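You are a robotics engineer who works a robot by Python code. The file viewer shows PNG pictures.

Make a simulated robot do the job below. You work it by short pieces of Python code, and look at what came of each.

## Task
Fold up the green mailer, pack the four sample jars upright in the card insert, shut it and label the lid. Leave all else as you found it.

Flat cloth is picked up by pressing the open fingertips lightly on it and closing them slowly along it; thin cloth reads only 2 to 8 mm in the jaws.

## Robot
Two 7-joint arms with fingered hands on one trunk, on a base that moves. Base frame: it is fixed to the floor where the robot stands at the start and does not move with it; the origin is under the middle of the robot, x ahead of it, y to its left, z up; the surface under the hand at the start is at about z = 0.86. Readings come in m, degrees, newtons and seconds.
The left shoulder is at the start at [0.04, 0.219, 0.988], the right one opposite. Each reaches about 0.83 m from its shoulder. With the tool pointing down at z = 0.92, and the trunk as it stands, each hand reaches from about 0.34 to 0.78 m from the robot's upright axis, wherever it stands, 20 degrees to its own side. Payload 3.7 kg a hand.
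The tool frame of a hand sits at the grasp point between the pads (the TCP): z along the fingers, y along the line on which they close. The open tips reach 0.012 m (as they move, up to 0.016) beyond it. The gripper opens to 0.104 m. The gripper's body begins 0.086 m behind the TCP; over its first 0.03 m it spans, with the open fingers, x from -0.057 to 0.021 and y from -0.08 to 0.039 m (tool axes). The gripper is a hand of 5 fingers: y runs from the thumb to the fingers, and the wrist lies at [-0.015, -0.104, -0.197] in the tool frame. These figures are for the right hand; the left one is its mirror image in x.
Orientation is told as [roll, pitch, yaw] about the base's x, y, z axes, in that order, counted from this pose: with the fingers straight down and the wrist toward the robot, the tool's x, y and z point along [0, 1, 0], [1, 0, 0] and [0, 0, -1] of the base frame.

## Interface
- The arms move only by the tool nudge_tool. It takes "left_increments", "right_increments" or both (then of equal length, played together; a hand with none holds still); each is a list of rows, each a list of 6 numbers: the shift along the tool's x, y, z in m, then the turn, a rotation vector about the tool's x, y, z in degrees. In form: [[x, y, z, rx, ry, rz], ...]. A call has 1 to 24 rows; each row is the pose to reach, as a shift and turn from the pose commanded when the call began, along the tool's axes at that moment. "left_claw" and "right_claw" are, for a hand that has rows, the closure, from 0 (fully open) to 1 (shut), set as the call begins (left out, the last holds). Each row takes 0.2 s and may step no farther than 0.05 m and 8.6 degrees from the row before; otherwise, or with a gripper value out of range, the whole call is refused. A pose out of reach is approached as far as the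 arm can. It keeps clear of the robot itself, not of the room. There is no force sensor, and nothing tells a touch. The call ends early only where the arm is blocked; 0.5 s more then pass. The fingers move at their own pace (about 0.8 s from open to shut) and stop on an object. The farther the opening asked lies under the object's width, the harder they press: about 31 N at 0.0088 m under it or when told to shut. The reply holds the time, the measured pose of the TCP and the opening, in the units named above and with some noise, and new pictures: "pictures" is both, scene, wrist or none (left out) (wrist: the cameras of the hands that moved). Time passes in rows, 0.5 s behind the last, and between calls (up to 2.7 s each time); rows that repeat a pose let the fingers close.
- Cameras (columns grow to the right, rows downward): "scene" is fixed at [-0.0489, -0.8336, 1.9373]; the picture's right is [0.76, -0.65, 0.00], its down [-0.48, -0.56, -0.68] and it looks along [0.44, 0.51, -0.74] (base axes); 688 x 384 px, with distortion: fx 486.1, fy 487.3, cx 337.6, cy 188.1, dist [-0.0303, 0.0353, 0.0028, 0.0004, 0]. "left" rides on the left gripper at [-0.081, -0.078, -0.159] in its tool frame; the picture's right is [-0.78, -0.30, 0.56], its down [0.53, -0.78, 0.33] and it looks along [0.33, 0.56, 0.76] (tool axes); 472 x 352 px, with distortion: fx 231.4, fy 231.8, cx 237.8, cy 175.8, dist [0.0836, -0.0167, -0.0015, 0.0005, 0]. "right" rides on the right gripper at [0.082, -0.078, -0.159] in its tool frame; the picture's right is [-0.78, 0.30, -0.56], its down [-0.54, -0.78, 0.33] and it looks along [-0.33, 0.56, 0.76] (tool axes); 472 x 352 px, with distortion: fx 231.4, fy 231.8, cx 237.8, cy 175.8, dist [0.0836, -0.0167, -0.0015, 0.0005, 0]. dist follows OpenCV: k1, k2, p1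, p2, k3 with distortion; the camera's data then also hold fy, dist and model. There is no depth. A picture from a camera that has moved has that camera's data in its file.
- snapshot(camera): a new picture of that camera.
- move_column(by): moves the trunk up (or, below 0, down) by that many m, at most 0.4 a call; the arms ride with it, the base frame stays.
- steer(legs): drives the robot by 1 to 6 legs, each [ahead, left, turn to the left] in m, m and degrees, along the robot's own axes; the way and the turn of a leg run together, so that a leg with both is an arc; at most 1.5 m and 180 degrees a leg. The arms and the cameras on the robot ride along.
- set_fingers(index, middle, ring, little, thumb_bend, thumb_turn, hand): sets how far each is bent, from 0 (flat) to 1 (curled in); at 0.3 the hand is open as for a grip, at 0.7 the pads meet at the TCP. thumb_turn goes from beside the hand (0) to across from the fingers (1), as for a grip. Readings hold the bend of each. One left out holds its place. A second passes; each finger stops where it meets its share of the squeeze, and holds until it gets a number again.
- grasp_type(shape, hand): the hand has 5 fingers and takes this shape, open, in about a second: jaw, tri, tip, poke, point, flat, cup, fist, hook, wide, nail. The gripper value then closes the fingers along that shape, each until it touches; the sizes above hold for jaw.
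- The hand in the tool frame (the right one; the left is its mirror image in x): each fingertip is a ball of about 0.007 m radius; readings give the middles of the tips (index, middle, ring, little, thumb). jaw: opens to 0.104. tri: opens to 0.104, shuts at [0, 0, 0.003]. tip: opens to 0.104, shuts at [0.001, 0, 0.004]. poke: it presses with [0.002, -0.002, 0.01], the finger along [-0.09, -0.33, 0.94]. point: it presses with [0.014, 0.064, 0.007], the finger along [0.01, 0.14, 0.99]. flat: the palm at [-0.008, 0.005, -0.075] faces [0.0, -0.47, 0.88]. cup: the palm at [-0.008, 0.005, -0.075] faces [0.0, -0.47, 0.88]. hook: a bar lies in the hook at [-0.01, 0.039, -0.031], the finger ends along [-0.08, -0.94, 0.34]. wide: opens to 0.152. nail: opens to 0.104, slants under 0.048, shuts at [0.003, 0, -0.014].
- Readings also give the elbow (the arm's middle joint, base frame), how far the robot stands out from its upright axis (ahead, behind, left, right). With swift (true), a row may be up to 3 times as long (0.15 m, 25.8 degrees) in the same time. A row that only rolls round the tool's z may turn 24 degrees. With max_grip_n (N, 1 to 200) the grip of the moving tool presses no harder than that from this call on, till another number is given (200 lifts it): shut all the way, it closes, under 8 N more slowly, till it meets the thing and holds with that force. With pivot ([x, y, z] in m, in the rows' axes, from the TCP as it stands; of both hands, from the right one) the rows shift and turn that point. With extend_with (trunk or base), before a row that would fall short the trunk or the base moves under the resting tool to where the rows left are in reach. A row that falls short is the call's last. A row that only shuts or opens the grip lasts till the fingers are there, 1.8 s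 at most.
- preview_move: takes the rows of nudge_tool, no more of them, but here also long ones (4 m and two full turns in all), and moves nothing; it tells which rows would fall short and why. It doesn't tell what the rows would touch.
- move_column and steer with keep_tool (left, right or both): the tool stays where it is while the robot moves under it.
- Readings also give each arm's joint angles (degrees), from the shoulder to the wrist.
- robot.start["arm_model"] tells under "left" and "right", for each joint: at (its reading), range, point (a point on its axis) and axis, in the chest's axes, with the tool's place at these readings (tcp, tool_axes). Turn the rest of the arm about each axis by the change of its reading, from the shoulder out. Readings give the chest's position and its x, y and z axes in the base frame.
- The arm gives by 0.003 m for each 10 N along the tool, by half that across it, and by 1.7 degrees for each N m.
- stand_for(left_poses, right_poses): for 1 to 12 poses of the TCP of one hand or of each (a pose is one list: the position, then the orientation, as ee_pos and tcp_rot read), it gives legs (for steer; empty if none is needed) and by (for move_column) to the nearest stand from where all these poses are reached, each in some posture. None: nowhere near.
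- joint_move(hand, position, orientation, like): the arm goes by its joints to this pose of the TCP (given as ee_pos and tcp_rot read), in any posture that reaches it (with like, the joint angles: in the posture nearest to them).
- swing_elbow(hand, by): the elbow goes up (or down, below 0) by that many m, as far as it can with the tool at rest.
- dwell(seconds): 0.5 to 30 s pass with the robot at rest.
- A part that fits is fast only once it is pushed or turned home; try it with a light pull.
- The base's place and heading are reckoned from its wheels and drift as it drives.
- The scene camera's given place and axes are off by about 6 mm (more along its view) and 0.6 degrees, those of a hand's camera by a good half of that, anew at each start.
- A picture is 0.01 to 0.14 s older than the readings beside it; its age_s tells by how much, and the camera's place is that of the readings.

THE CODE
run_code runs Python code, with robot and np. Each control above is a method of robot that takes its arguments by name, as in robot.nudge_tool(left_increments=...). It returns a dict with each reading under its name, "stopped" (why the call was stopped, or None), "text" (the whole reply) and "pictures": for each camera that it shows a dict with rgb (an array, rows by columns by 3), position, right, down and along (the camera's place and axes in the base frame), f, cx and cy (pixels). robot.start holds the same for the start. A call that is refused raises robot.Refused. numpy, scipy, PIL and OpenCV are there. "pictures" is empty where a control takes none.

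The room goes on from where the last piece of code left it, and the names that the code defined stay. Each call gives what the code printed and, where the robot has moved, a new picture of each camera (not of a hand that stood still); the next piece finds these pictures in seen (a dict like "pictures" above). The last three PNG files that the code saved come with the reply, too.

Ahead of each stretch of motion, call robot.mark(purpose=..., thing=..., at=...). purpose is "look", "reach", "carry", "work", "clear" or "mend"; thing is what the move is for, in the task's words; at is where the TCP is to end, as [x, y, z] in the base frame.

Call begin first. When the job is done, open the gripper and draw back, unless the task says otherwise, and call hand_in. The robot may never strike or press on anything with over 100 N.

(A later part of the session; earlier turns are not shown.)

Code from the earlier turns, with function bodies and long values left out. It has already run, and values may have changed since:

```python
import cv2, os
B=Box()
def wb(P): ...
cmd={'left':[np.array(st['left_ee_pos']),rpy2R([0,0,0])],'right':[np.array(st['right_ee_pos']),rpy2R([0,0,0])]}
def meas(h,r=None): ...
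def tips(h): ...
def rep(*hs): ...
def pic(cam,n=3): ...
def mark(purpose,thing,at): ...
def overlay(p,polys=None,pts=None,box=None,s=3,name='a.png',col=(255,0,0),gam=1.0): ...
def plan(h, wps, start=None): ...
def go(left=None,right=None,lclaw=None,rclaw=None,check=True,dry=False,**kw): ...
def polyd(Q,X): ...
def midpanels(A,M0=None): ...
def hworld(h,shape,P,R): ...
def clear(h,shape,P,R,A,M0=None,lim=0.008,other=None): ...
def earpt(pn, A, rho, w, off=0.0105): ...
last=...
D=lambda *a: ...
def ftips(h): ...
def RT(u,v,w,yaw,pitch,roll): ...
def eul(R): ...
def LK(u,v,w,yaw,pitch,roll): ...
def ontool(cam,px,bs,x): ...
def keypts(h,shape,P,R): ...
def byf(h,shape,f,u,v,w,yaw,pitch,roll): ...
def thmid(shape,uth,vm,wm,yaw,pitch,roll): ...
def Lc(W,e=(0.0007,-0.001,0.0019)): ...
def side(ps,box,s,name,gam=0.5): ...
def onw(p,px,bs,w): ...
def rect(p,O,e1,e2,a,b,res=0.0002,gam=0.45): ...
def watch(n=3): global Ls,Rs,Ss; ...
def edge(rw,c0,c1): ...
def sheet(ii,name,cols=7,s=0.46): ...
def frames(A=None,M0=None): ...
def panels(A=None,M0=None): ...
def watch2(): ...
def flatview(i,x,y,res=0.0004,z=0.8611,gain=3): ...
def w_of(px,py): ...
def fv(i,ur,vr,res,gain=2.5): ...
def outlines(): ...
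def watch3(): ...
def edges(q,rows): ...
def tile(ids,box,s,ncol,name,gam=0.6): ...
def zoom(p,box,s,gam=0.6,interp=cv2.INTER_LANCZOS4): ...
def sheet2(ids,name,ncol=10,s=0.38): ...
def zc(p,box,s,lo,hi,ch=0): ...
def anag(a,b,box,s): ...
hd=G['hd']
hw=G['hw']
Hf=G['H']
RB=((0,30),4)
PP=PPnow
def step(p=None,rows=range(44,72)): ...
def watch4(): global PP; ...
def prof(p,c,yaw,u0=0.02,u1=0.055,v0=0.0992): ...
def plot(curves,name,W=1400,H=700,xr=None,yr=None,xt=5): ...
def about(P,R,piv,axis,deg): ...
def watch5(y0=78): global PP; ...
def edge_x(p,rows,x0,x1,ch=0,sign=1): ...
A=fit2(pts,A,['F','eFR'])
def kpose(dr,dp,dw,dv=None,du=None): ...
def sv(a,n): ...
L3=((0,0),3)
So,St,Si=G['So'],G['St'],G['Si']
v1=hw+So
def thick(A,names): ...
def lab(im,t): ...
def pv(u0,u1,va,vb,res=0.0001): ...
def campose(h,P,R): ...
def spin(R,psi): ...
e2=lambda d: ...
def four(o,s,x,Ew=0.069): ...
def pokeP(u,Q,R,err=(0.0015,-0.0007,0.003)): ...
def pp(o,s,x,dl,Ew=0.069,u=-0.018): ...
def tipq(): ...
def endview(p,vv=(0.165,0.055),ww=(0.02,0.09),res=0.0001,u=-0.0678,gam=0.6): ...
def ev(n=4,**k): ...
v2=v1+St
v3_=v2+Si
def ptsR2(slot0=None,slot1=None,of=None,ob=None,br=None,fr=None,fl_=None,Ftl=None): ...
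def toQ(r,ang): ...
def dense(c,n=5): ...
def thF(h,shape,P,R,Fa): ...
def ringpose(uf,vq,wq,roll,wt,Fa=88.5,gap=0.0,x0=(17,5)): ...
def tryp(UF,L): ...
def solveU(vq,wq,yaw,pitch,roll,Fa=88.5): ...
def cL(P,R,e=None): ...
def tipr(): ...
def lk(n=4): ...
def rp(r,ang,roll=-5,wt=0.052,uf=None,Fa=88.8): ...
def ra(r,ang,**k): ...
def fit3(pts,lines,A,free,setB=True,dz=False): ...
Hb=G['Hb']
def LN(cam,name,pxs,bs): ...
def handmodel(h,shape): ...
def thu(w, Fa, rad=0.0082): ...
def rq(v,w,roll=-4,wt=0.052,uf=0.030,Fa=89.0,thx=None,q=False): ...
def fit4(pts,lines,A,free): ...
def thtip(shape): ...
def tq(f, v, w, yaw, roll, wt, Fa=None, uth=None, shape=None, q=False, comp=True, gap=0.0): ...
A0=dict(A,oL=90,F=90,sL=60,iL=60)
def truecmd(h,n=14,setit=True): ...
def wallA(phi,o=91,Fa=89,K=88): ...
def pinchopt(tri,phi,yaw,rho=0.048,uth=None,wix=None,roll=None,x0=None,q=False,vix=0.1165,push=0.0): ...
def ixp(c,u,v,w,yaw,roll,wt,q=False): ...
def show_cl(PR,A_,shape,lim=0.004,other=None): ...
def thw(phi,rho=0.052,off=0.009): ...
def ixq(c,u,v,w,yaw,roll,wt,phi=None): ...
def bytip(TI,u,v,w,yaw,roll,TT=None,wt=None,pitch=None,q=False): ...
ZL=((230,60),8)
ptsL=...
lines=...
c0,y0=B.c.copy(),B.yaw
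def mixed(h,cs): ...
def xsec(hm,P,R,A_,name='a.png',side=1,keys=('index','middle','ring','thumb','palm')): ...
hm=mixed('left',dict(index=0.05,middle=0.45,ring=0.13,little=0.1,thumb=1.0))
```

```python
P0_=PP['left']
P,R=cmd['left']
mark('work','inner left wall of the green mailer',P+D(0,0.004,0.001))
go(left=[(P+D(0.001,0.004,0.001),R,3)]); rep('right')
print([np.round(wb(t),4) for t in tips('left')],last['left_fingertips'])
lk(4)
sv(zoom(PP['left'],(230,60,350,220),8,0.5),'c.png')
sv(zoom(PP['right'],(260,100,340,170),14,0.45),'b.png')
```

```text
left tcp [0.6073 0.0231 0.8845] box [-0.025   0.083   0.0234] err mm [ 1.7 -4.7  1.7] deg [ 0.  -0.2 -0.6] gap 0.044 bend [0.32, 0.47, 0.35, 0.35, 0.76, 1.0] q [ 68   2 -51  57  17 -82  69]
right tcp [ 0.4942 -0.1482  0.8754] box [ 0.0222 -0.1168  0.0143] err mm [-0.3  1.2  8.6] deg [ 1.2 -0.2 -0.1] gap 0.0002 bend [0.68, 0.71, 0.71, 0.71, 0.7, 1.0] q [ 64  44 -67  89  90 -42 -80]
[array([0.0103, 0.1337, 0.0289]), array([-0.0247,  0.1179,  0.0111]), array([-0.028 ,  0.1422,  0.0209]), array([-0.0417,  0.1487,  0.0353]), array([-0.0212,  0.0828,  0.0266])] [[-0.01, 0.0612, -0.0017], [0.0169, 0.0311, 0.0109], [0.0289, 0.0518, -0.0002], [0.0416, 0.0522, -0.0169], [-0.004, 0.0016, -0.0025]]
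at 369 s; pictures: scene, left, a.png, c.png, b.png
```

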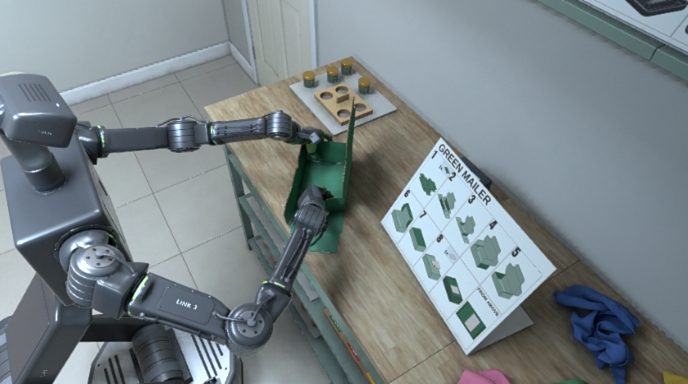

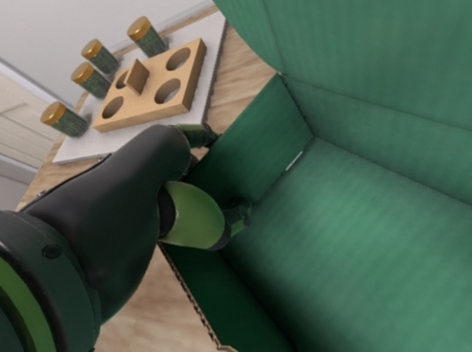

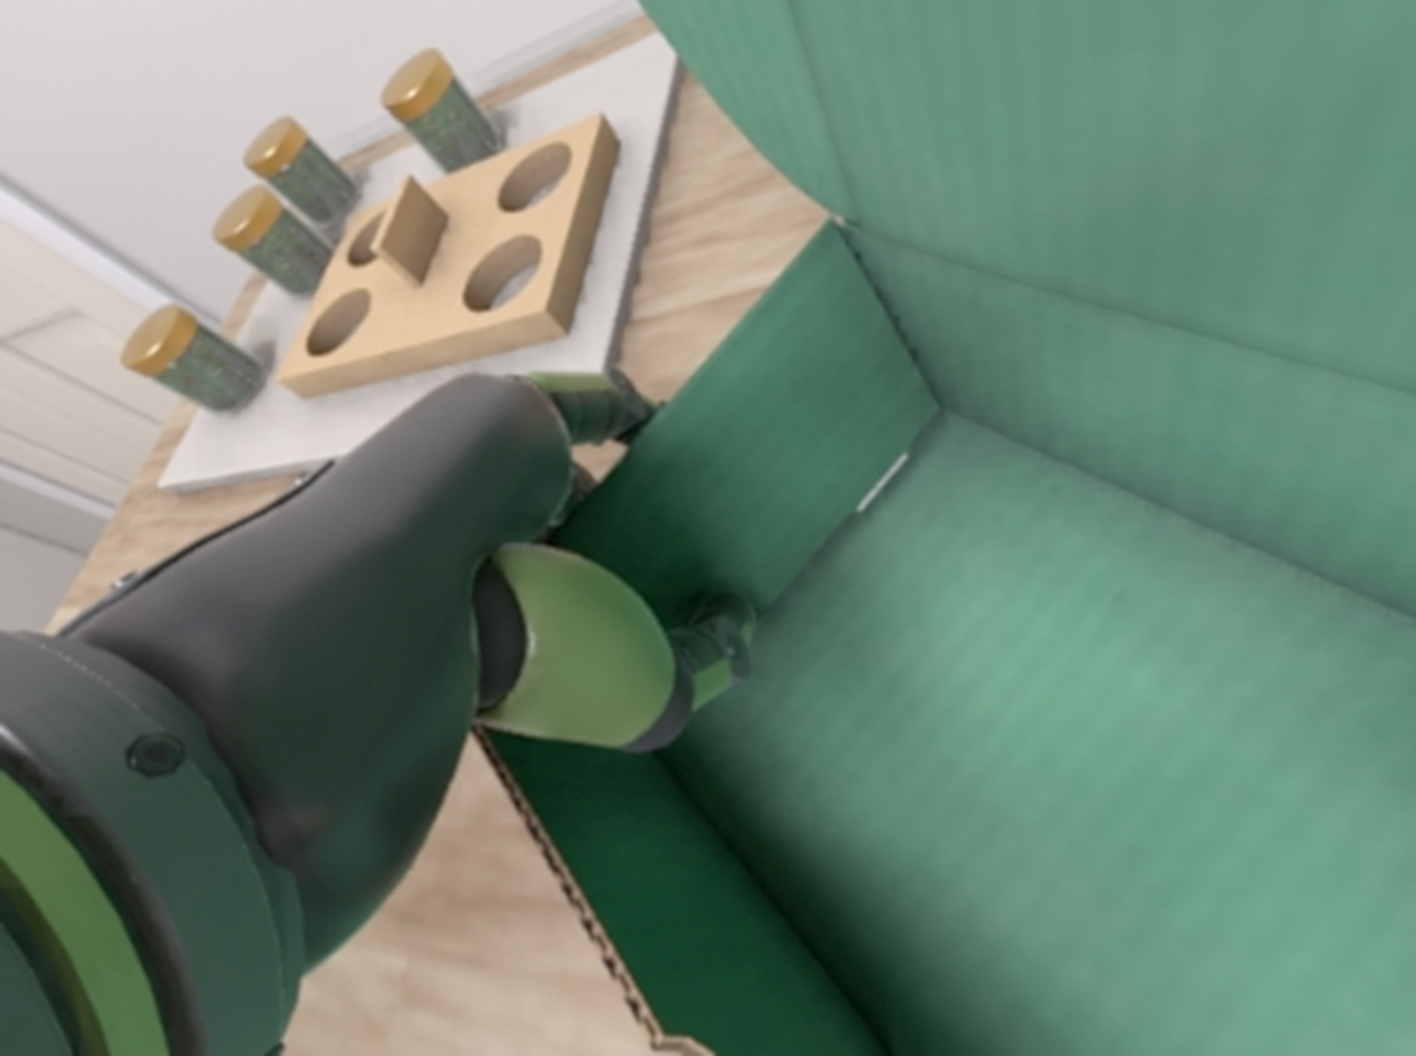

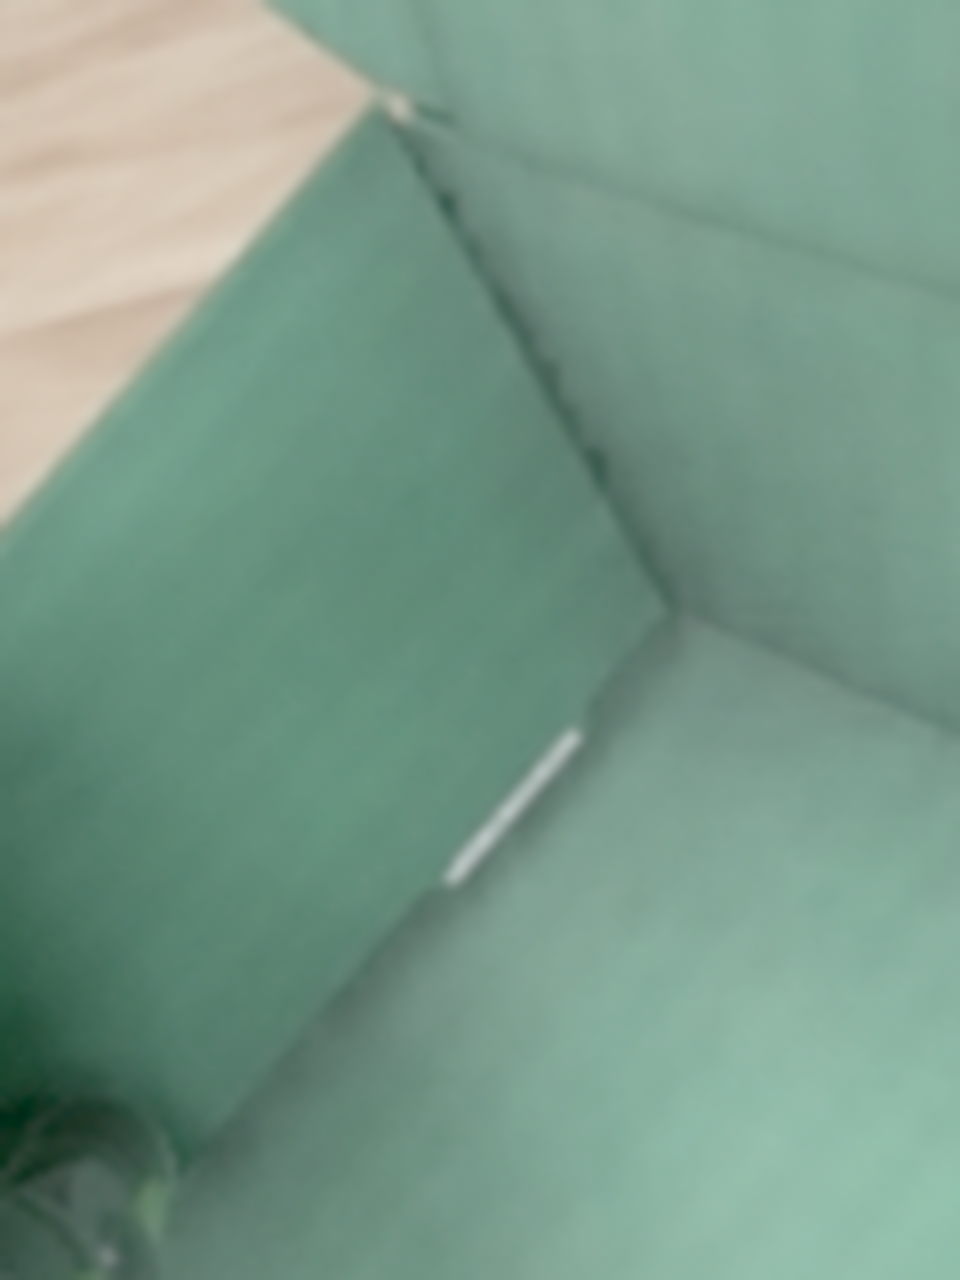

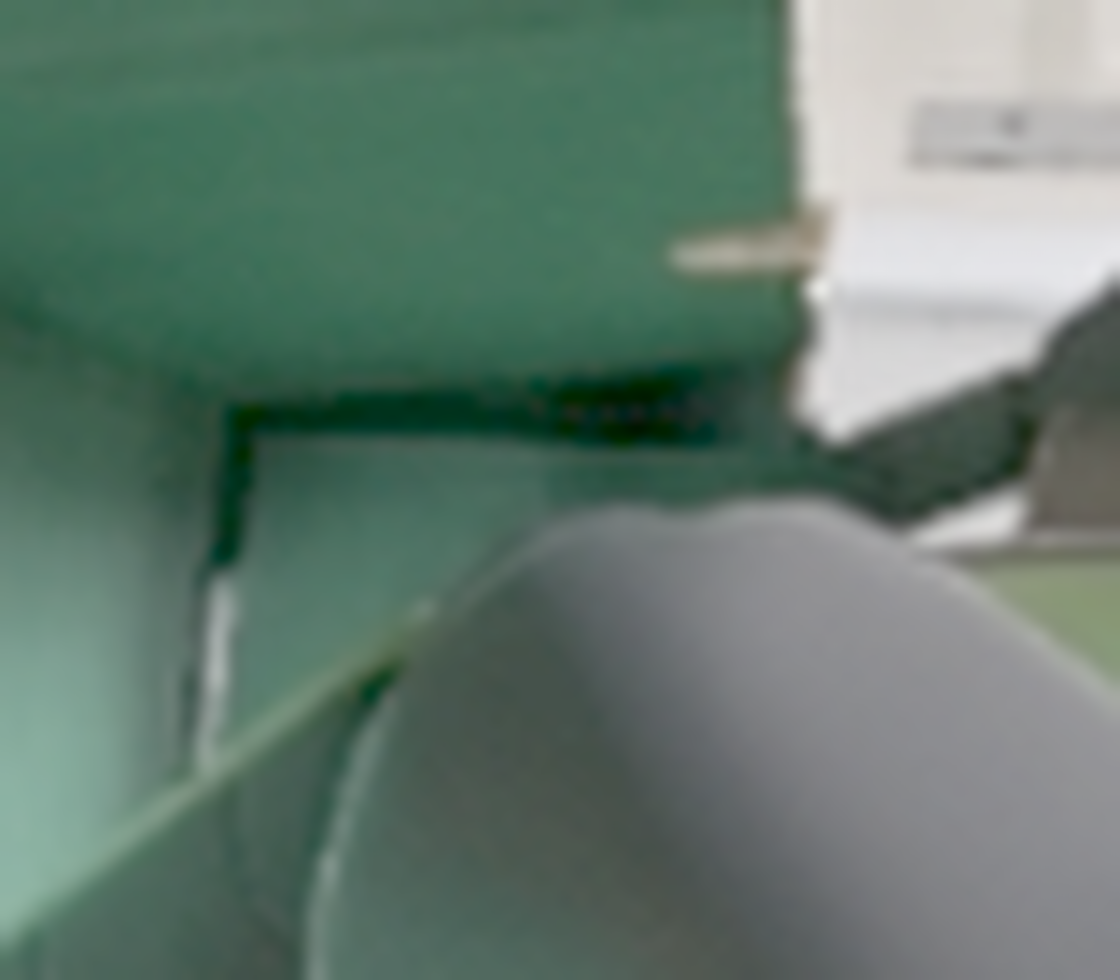

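```python
PP['right']=pic('right',8); PP['left']=pic('left',8); PP['scene']=pic('scene',8)
sv(zoom(PP['right'],(0,30,340,352),4,0.7),'a.png')
im=zoom(PP['right'],(268,116,330,160),22,0.4); sv(im,'b.png')
sv(zoom(PP['scene'],(295,135,355,172),22,0.55),'c.png')
```

```text
at 369 s; pictures: a.png, b.png, c.png
```

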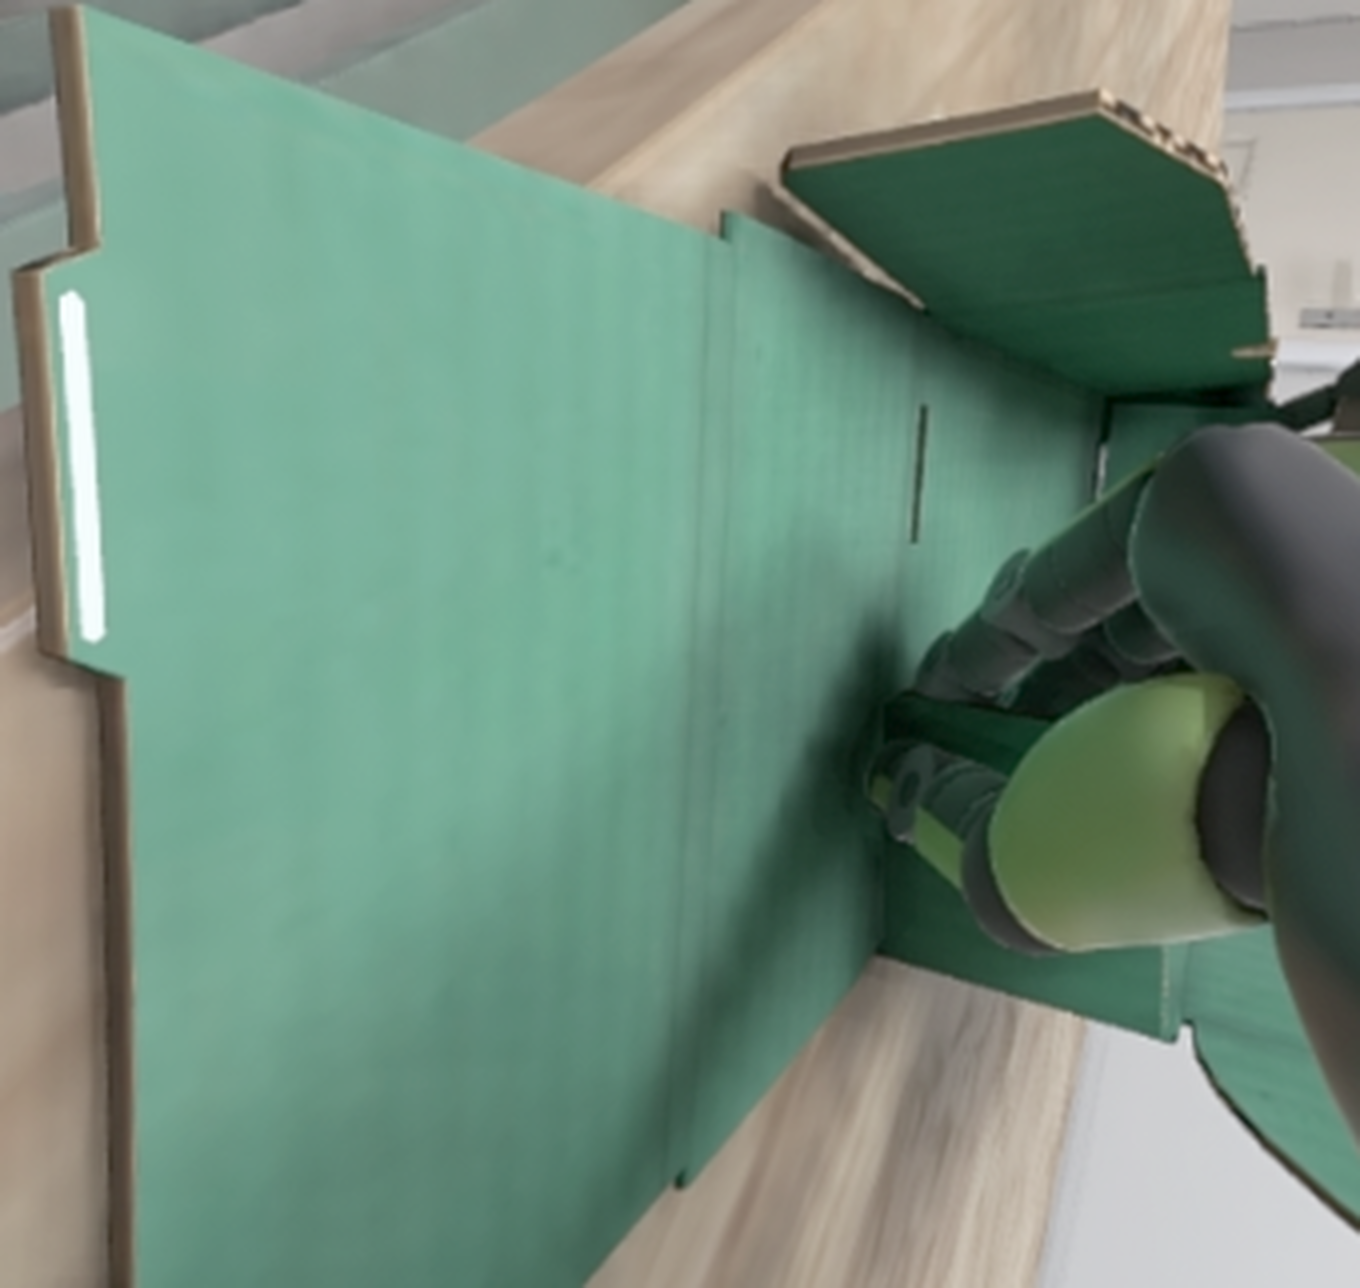

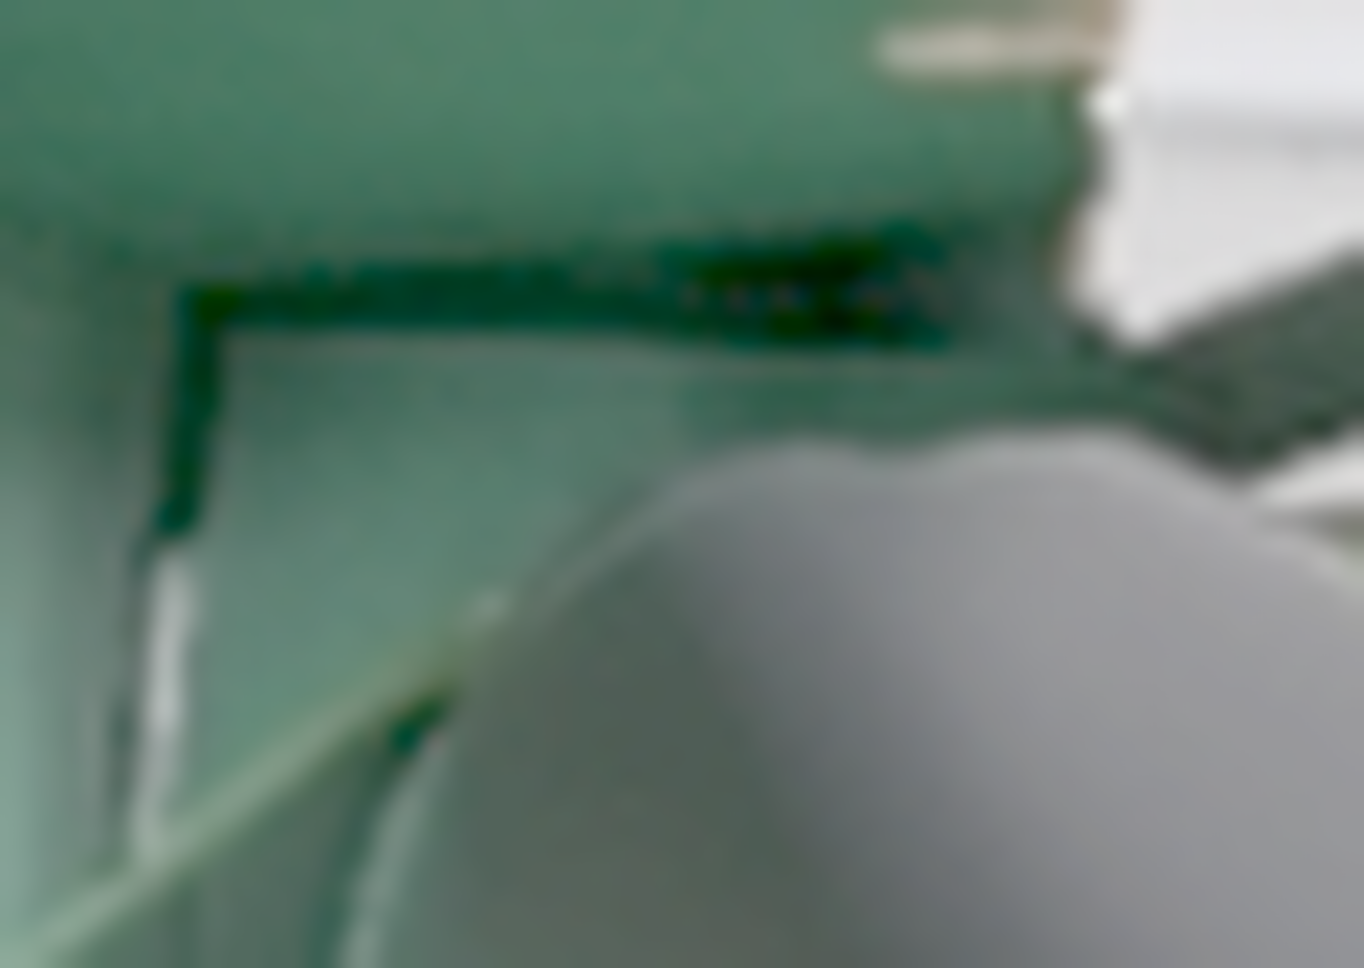

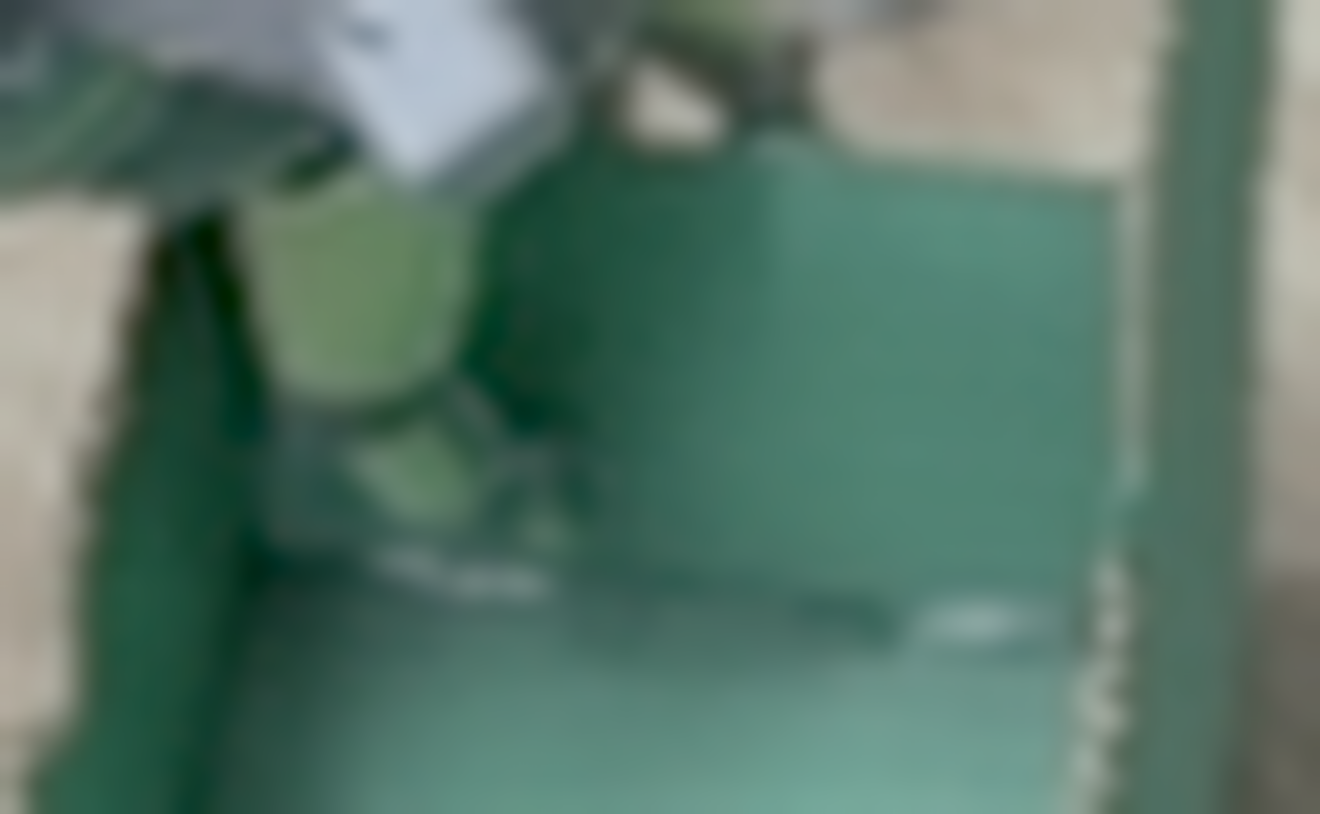

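```python
ptsR=ptsR2(slot0=(924,406),slot1=(914,542),of=(727,212),ob=(682,1187),br=(878,955))+[('right','K',hd+Hb,-0.1037,0,(1172,1040),RB),
      ('right','iR',-0.0652,-v3_,0,(80,8),RB),('right','iR',-0.053,-v3_,0,(100,247),RB),('right','iR',-0.023,-v3_,0,(124,679),RB),
      ('right','eFR',-hd-0.0039,-0.1715,0,(792,170),RB),('right','eFR',-hd-0.05,-0.1715,0,(1097,113),RB),('right','F',-hd-Hf,-0.1037,0,(1263,270),RB)]
lines=[LN('right','Fbot_in',[(990,347),(1090,394)],RB)]
c0,y0=B.c.copy(),B.yaw
A2=fit4(ptsR,lines,dict(A,F=82,K=90,eFR=-6),['F','K','eFR','oR']); cR_,yR_=B.c.copy(),B.yaw
print([np.round(wb(t),4) for t in tips('right')],eul(meas('right')[1]))
B.c,B.yaw=c0.copy(),y0; print(wb(cR_))
print({k:np.round(v,4).tolist() for k,v in outlines().items() if k in('eFR','eKR')})
```

```text
d [ 4.2 -2.9] -0.97 dz -0.4 {'F': 81.3, 'K': 86.9, 'eFR': -7.4, 'oR': -0.0} res [0.9 0.2 3.  2.2 2.3 0.8 0.7 6.2 0.2 6.6 0.9 1.4] [-0.3  0.5] B [ 0.5682 -0.0549  0.8607] -47.72
[array([ 0.012 , -0.1116,  0.0093]), array([ 0.0249, -0.1082,  0.0213]), array([ 0.0326, -0.1035,  0.0328]), array([ 0.0335, -0.0981,  0.0525]), array([ 0.0201, -0.1221,  0.0105])] [134.9   0.2 -43.2]
[0.00502031 0.00110789 0.        ]
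{'eFR': [[-0.0747, -0.1037], [-0.0747, -0.1715], [-0.1208, -0.1715], [-0.1338, -0.1465], [-0.1363, -0.1037]], 'eKR': [[0.0747, -0.1037], [0.0747, -0.1715], [0.1208, -0.1715], [0.1338, -0.1465], [0.1363, -0.1037]]}
at 369 s; pictures: none, as the robot has not moved
```

```python
B.c,B.yaw=cR_.copy(),yR_
A.update(F=82,K=89.5,eFL=89,eKL=89,eFR=-7,eKR=61,oL=89,sL=70,iL=90)
hmL=mixed('left',dict(index=0.05,middle=0.45,ring=0.13,little=0.1,thumb=1.0)); Pm,Rm=meas('left')
othL={k:np.c_[Pm+v[:,:3]@Rm.T,v[:,3]] for k,v in hmL.items()}
def earang(h,shape,P,R,pn,th0):
    W=np.vstack(list(hworld(h,shape,P,R).values()))
    for th in np.arange(th0,185,1.0):
        Q=midpanels(dict(A,**{pn:th}))[pn]; d=(polyd(Q,W[:,:3])-W[:,3]-0.0015).min()
        if d>-0.0005: return th
    return None
def chk(h,shape,PR,pn,th,lim=0.006,other=None):
    P,R=PR[:2]; a=earang(h,shape,P,R,pn,th-25)
    print('  th',th,'->',a,clear(h,shape,P,R,dict(A,**{pn:a or th}),lim=lim,other=other))
WB=[]
for th,rho,w,yaw,pitch,roll in ((70,0.050,0.030,130,0,-38),(100,0.050,0.033,125,0,-34),(125,0.051,0.034,120,0,-32),(145,0.053,0.034,115,0,-30),(160,0.054,0.034,112,0,-30)):
    X=earpt('eKR',dict(A,eKR=th),rho,w,off=0.009); PR=byf('right',0.5,'thumb',*X,yaw,pitch,roll); WB.append(PR)
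    print(np.round(X,3),keypts('right',0.5,*PR)['ix'],np.round(campose('right',*PR),3)); chk('right',0.5,PR,'eKR',th,other=othL)
print(np.round(wb(othL['cam'][0,:3]),3),np.round(wb(othL['wrist'][-1,:3]),3))
```

```text
[ 0.028 -0.13   0.03 ] [-0.0177, -0.0822, 0.0255] [-0.07  -0.271  0.109]
  th 70 -> 45.0 [(0, 'thumb11', 'eKR')]
[ 0.021 -0.105  0.033] [-0.0205, -0.0532, 0.0288] [-0.084 -0.233  0.123]
  th 100 -> 99.0 [(0, 'thumb15', 'eKR')]
[ 0.025 -0.083  0.034] [-0.0121, -0.0278, 0.03] [-0.088 -0.199  0.13 ]
  th 125 -> 124.0 [(0, 'thumb15', 'eKR')]
[ 0.034 -0.066  0.034] [0.0019, -0.0085, 0.0301] [-0.086 -0.171  0.135]
  th 145 -> 145.0 [(0, 'thumb15', 'eKR')]
[ 0.045 -0.057  0.034] [0.0158, 0.0025, 0.0301] [-0.08  -0.156  0.135]
  th 160 -> 160.0 [(0, 'thumb15', 'eKR')]
[-0.017 -0.026  0.2  ] [-0.12   0.     0.212]
at 369 s; pictures: none, as the robot has not moved
```

```python
WX=[byf('right',0.5,'thumb',0.026,-0.088,0.055,112,0,-28),byf('right',0.5,'thumb',0.005,-0.125,0.088,105,5,-20)]
for PR in WX: print(clear('right',0.5,*PR,dict(A,eKR=95),lim=0.01,other=othL))
A['eKR']=92
def sweepF(shape,f,specs,off=0.009):
    out=[]
    for th,rho,w,yaw,pitch,roll,f_ in specs:
        X=earpt('eFR',dict(A,eFR=th),rho,w,off=off); PR=byf('right',shape,f_ or f,*X,yaw,pitch,roll); out.append(PR)
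        k=keypts('right',shape,*PR); print(np.round(X,3),'ix',k['ix'],'th',k['th'],'cam',np.round(campose('right',*PR),3)); chk('right',shape,PR,'eFR',th,other=othL)
    return out
WF=sweepF(0.5,'index',((-7,0.045,0.045,80,16,-5,'ring'),(25,0.048,0.043,80,16,-5,'ring'),(55,0.05,0.042,78,16,-8,'middle'),(85,0.05,0.042,76,16,-10,'index'),(115,0.05,0.042,76,16,-5,'index'),(140,0.052,0.042,78,16,0,'index'),(160,0.053,0.042,80,16,5,'index')))
print(np.round(handmodel('right',0.5)['little'][-1],4))
```

```text
[(0, 'thumb13', 'eKR')]
[(13, 'palm', 'other cam')]
[-0.092 -0.148  0.045] ix [-0.1252, -0.1407, 0.0393] th [-0.1305, -0.2046, 0.0225] cam [-0.24  -0.272  0.16 ]
  th -7 -> 9.0 [(0, 'little11', 'eFR')]
[-0.065 -0.152  0.043] ix [-0.0981, -0.1445, 0.0373] th [-0.1034, -0.2084, 0.0205] cam [-0.213 -0.276  0.158]
  th 25 -> 34.0 [(0, 'little11', 'eFR')]
[-0.041 -0.141  0.042] ix [-0.0577, -0.1366, 0.0402] th [-0.0653, -0.2004, 0.0238] cam [-0.185 -0.261  0.157]
  th 55 -> 59.0 [(0, 'ring9', 'eFR'), (3, 'middle8', 'eFR')]
[-0.028 -0.118  0.042] ix [-0.0279, -0.1179, 0.042] th [-0.0378, -0.1814, 0.0258] cam [-0.164 -0.236  0.155]
  th 85 -> 60.0 [(2, 'index7', 'eFR')]
[-0.028 -0.092  0.042] ix [-0.0278, -0.0916, 0.042] th [-0.0375, -0.155, 0.0253] cam [-0.151 -0.215  0.163]
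  th 115 -> 115.0 [(-9, 'ring11', 'eKR'), (0, 'index8', 'eFR'), (0, 'little11', 'eKR')]
[-0.037 -0.071  0.042] ix [-0.0367, -0.0706, 0.042] th [-0.0441, -0.1341, 0.0248] cam [-0.143 -0.203  0.17 ]
  th 140 -> 139.0 [(0, 'index11', 'eFR')]
[-0.051 -0.058  0.042] ix [-0.0506, -0.0579, 0.042] th [-0.0556, -0.1215, 0.0243] cam [-0.138 -0.198  0.176]
  th 160 -> 160.0 [(0, 'index11', 'eFR')]
[-0.043   0.0325 -0.011   0.0072]
at 369 s; pictures: none, as the robot has not moved
```

```python
Pr,Rr_=meas('right'); Pl,Rl=cmd['left']
Wr=[(Pr+D(0,0,0.001),Rr_,1),(Pr+D(0,0,0.004),Rr_,2)]+[(*WB[0],2)]+[(*p,2) for p in WB[1:]]+[(*WB[-1],1),(*WX[0],2),(*WX[1],2)]
n=len(plan('right',Wr)); Pl2=Pl+D(-0.001,-0.003,-0.005)
mark('work','back right ear of the green mailer',WB[-1][0])
go(left=[(Pl2,Rl,1),(Pl2,Rl,n-1)],right=Wr,rclaw=0.5)
print(last['left_fingertips'])
PP['left']=pic('left',2); PP['right']=pic('right',3); PP['scene']=pic('scene',4)
sv(zoom(PP['left'],(0,0,472,352),3,0.7),'a.png'); sv(zoom(PP['right'],(0,0,472,352),3,0.7),'b.png'); sv(zoom(PP['scene'],(240,110,400,270),7,0.7),'c.png')
```

```text
left tcp [0.6094 0.0237 0.8817] box [-0.0305  0.0833  0.0206] err mm [3.7 0.3 3.9] deg [ 0.5 -0.2 -0.1] gap 0.0409 bend [0.32, 0.46, 0.35, 0.35, 0.77, 1.0] q [ 67   3 -52  57  16 -82  69]
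right tcp [ 0.4959 -0.1141  0.9568] box [-0.0049 -0.0934  0.0957] err mm [0.3 0.2 0.1] deg [ 0.  -0.  -0.1] gap 0.0521 bend [0.5, 0.5, 0.5, 0.5, 0.5, 1.0] q [ 77  37 -67  89  76 -59 -24]
[[-0.01, 0.0612, -0.0017], [0.0197, 0.0324, 0.0116], [0.0289, 0.0518, -0.0002], [0.0416, 0.0522, -0.0169], [-0.0015, 0.0049, -0.0042]]
at 374 s; pictures: scene, right, left, a.png, b.png, c.png
```

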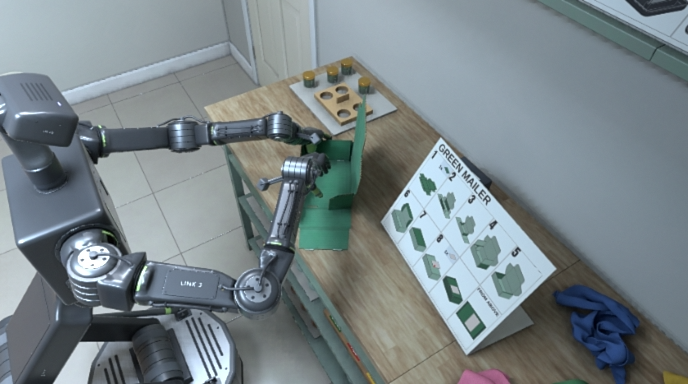

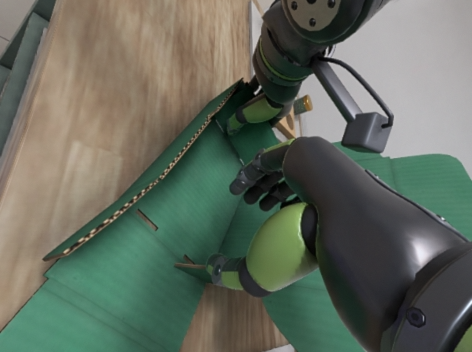

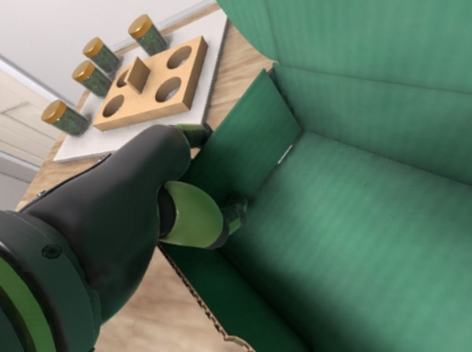

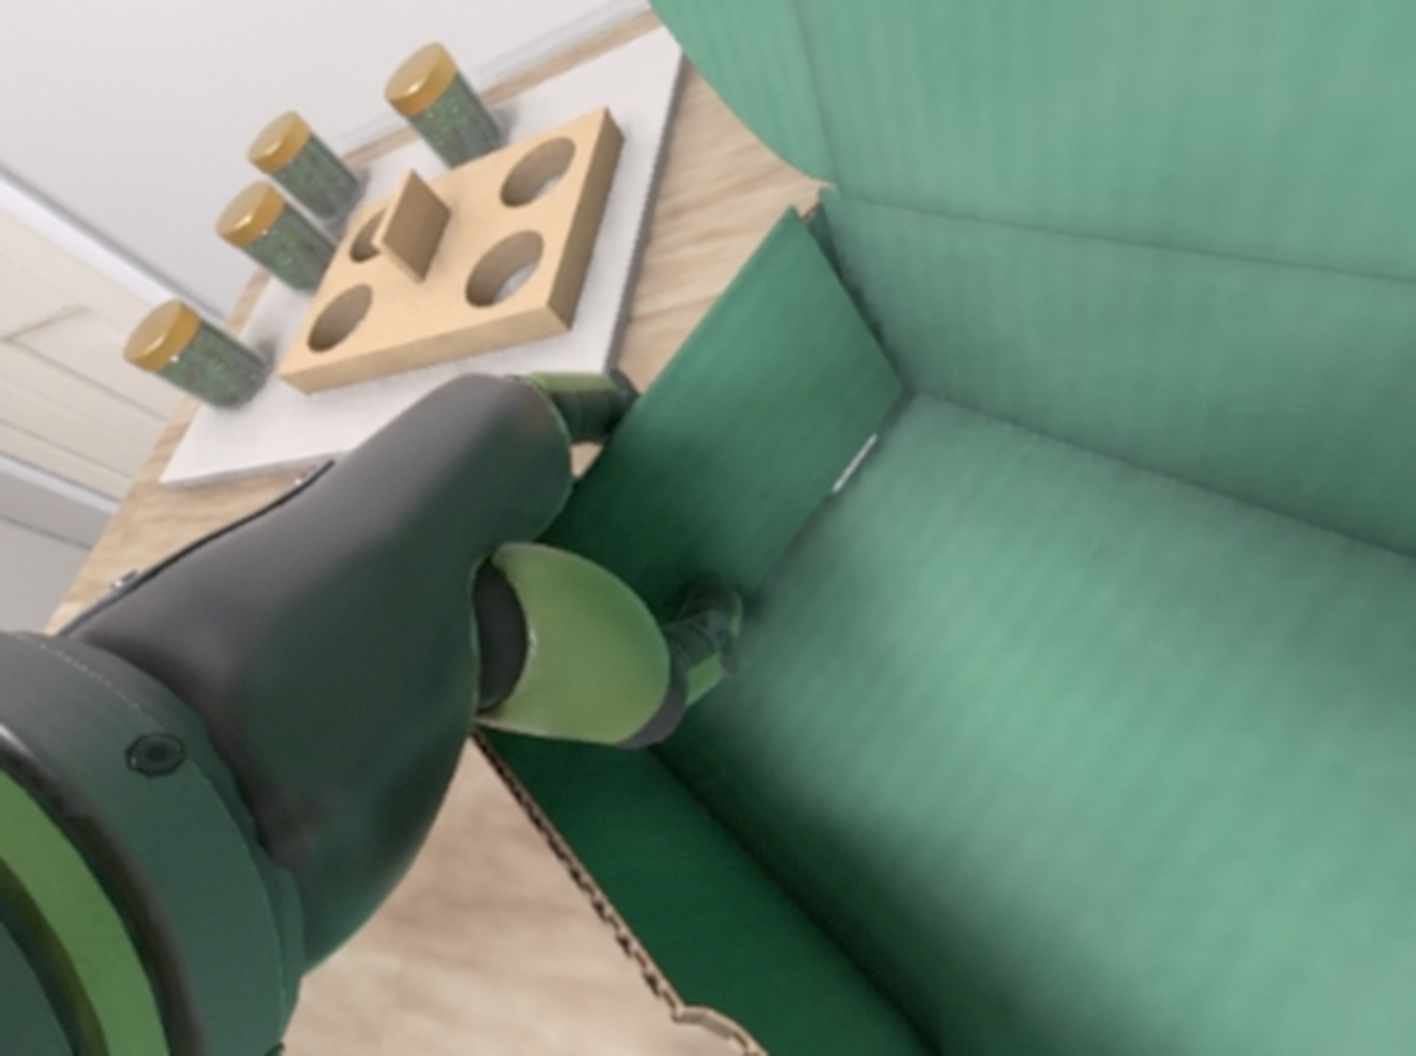

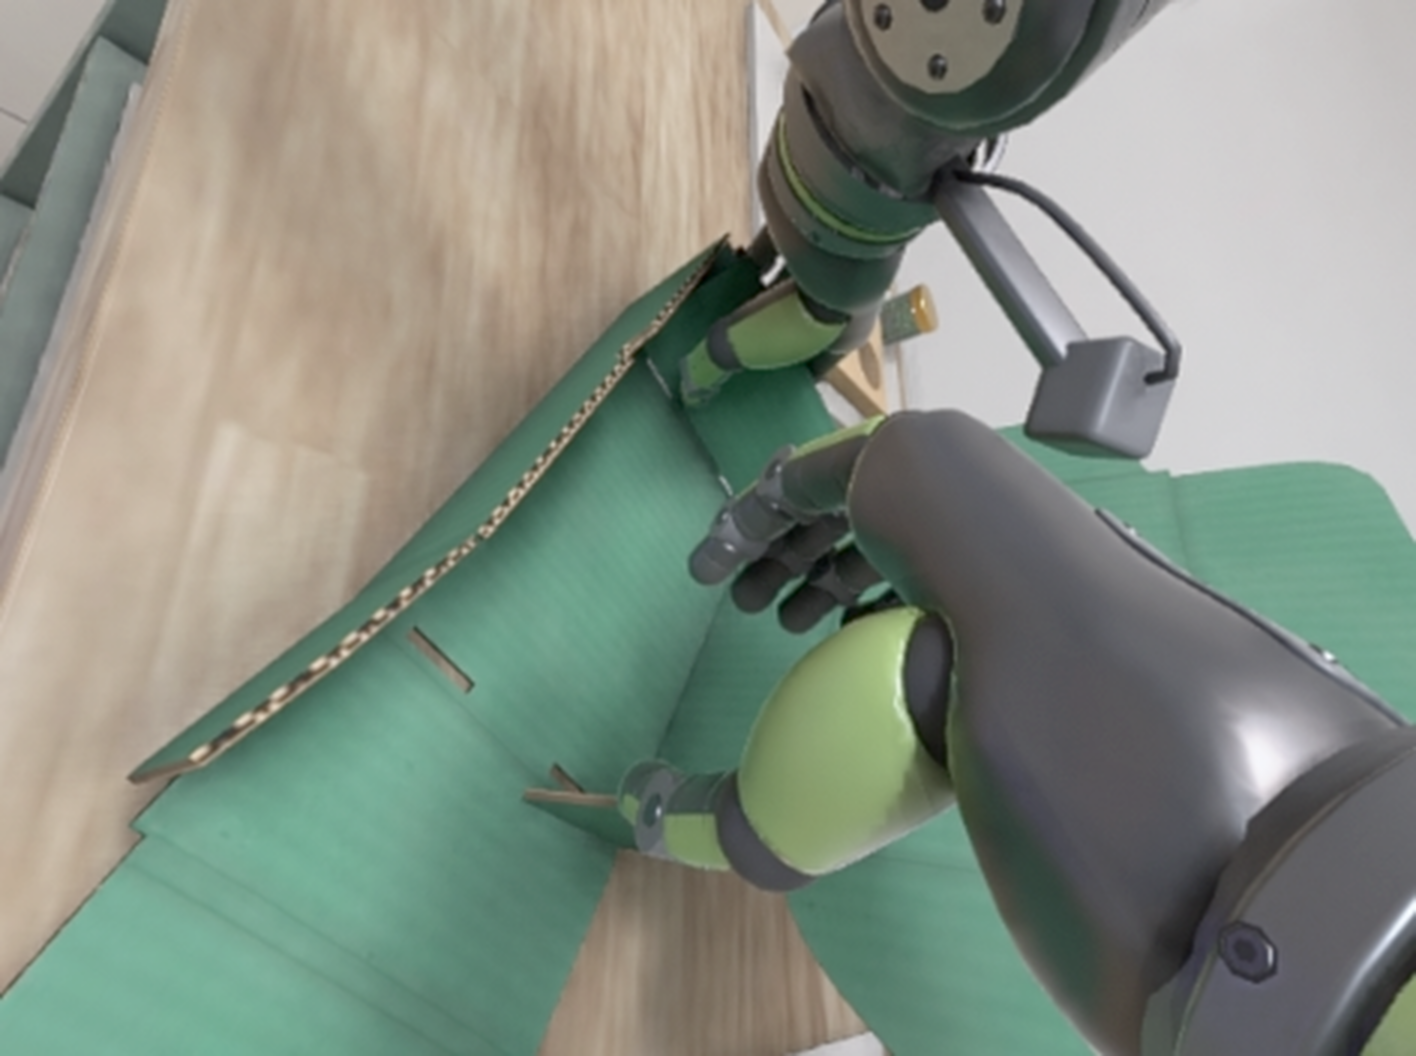

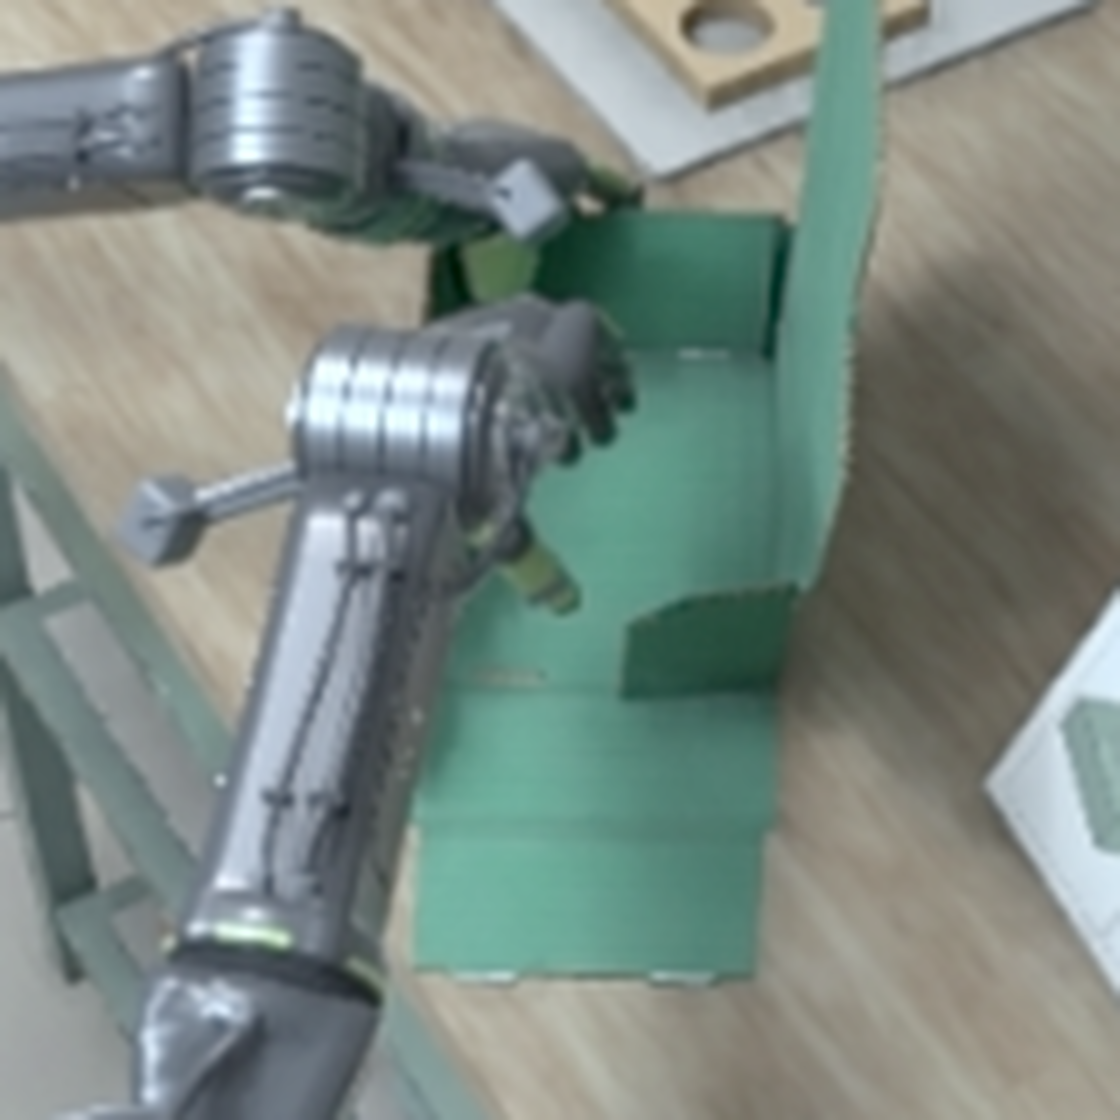

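```python
R3=((0,0),3)
def ptsR3(slot0=None,slot1=None,slot2=None,of=None,br=None,extra=[]):
    o=[]
    if slot0: o.append(('right','base',-0.053,-0.1012,0,slot0,R3))
    if slot1: o.append(('right','base',-0.023,-0.1012,0,slot1,R3))
    if slot2: o.append(('right','base',0.023,-0.1012,0,slot2,R3))
    if of: o.append(('right','oR',-0.0722,-hw-So,0,of,R3))
    if br: o.append(('right','base',0.0722,-hw,0,br,R3))
    return o+extra
ptsR=ptsR3((412,630),(470,689),(556,768),(133,825),(617,851),extra=[('right','eKR',hd+0.0039,-0.1715,-0.0015,(526,795),R3),('right','eFR',-hd-0.0039,-0.1715,-0.0015,(130,778),R3),('right','eFR',-hd-0.05,-0.1715,-0.0015,(192,762),R3),
      ('right','F',-hd-Hf,-0.1037,-0.0015,(480,537),R3),('right','F',-hd-Hf,-0.011,-0.0015,(622,352),R3)])
lines=[LN('right','Kbot',[(715,620),(660,750)],R3),LN('right','Fbot_out',[(400,548),(600,335)],R3),('right','oR',(0.0722,-hw,0),(0.0722,-hw-So,0),[(580,945)],R3)]
c0,y0=B.c.copy(),B.yaw
A2=fit4(ptsR,lines,dict(A,K=81,eKR=80),['F','eKR','eFR']); cR_,yR_=B.c.copy(),B.yaw; B.c,B.yaw=c0.copy(),y0
ptsL=[('left','iL',0.0652,v3_,-0.003,(906,388),L3),('left','iL',0.0678,v2,-0.003,(793,207),L3),('left','iL',0.023,v3_,-0.003,(825,495),L3),
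      ('left','lid',hd+Hb,0.0965,0,(838,192),L3),('left','F',-hd-Hf,0.011,-0.0015,(678,1016),L3)]
linesL=[LN('left','Kbot',[(930,396),(1400,552)],L3),LN('left','Ktop',[(1000,220),(1400,277)],L3),LN('left','Ftop',[(490,755),(660,990)],L3),LN('left','Fbot_in',[(680,778),(925,1045)],L3),LN('left','flapL',[(800,10),(828,140)],L3),
       ('left','iL',(-0.06,v2,-0.003),(0.06,v2,-0.003),[(560,505),(700,320)],L3)]
A3=fit4(ptsL,linesL,dict(A,K=81,sL=70),['F','K','oL','iL']); cL_,yL_=B.c.copy(),B.yaw; B.c,B.yaw=c0.copy(),y0
B.c,B.yaw=cR_.copy(),yR_
overlay(PP['right'],thick(dict(A2,K=A3['K']),['base','F','K','eKR','eFR','oR','iL']),s=3,name='a.png',gam=0.7)
```

```text
d [8.8 0.6] 5.58 dz 0.6 {'F': 81.3, 'eKR': 74.6, 'eFR': -7.5} res [0.6 0.7 1.  1.6 1.4 1.8 2.7 0.5 2.1 1.6] [ 1.   0.6 -0.1  0.2  0.6] B [ 0.5771 -0.0543  0.8617] -42.14
d [7.6 1.4] 5.05 dz 3.8 {'F': 82.8, 'K': 83.9, 'oL': 87.0, 'iL': 95.1} res [0.3 0.2 0.1 0.2 0. ] [-0.7  0.4 -0.2 -0.  -0.   0.   0.7 -0.5 -0.2  0.2  0.6 -1.1] B [ 0.5758 -0.0535  0.8649] -42.67
at 374 s; pictures: a.png
```

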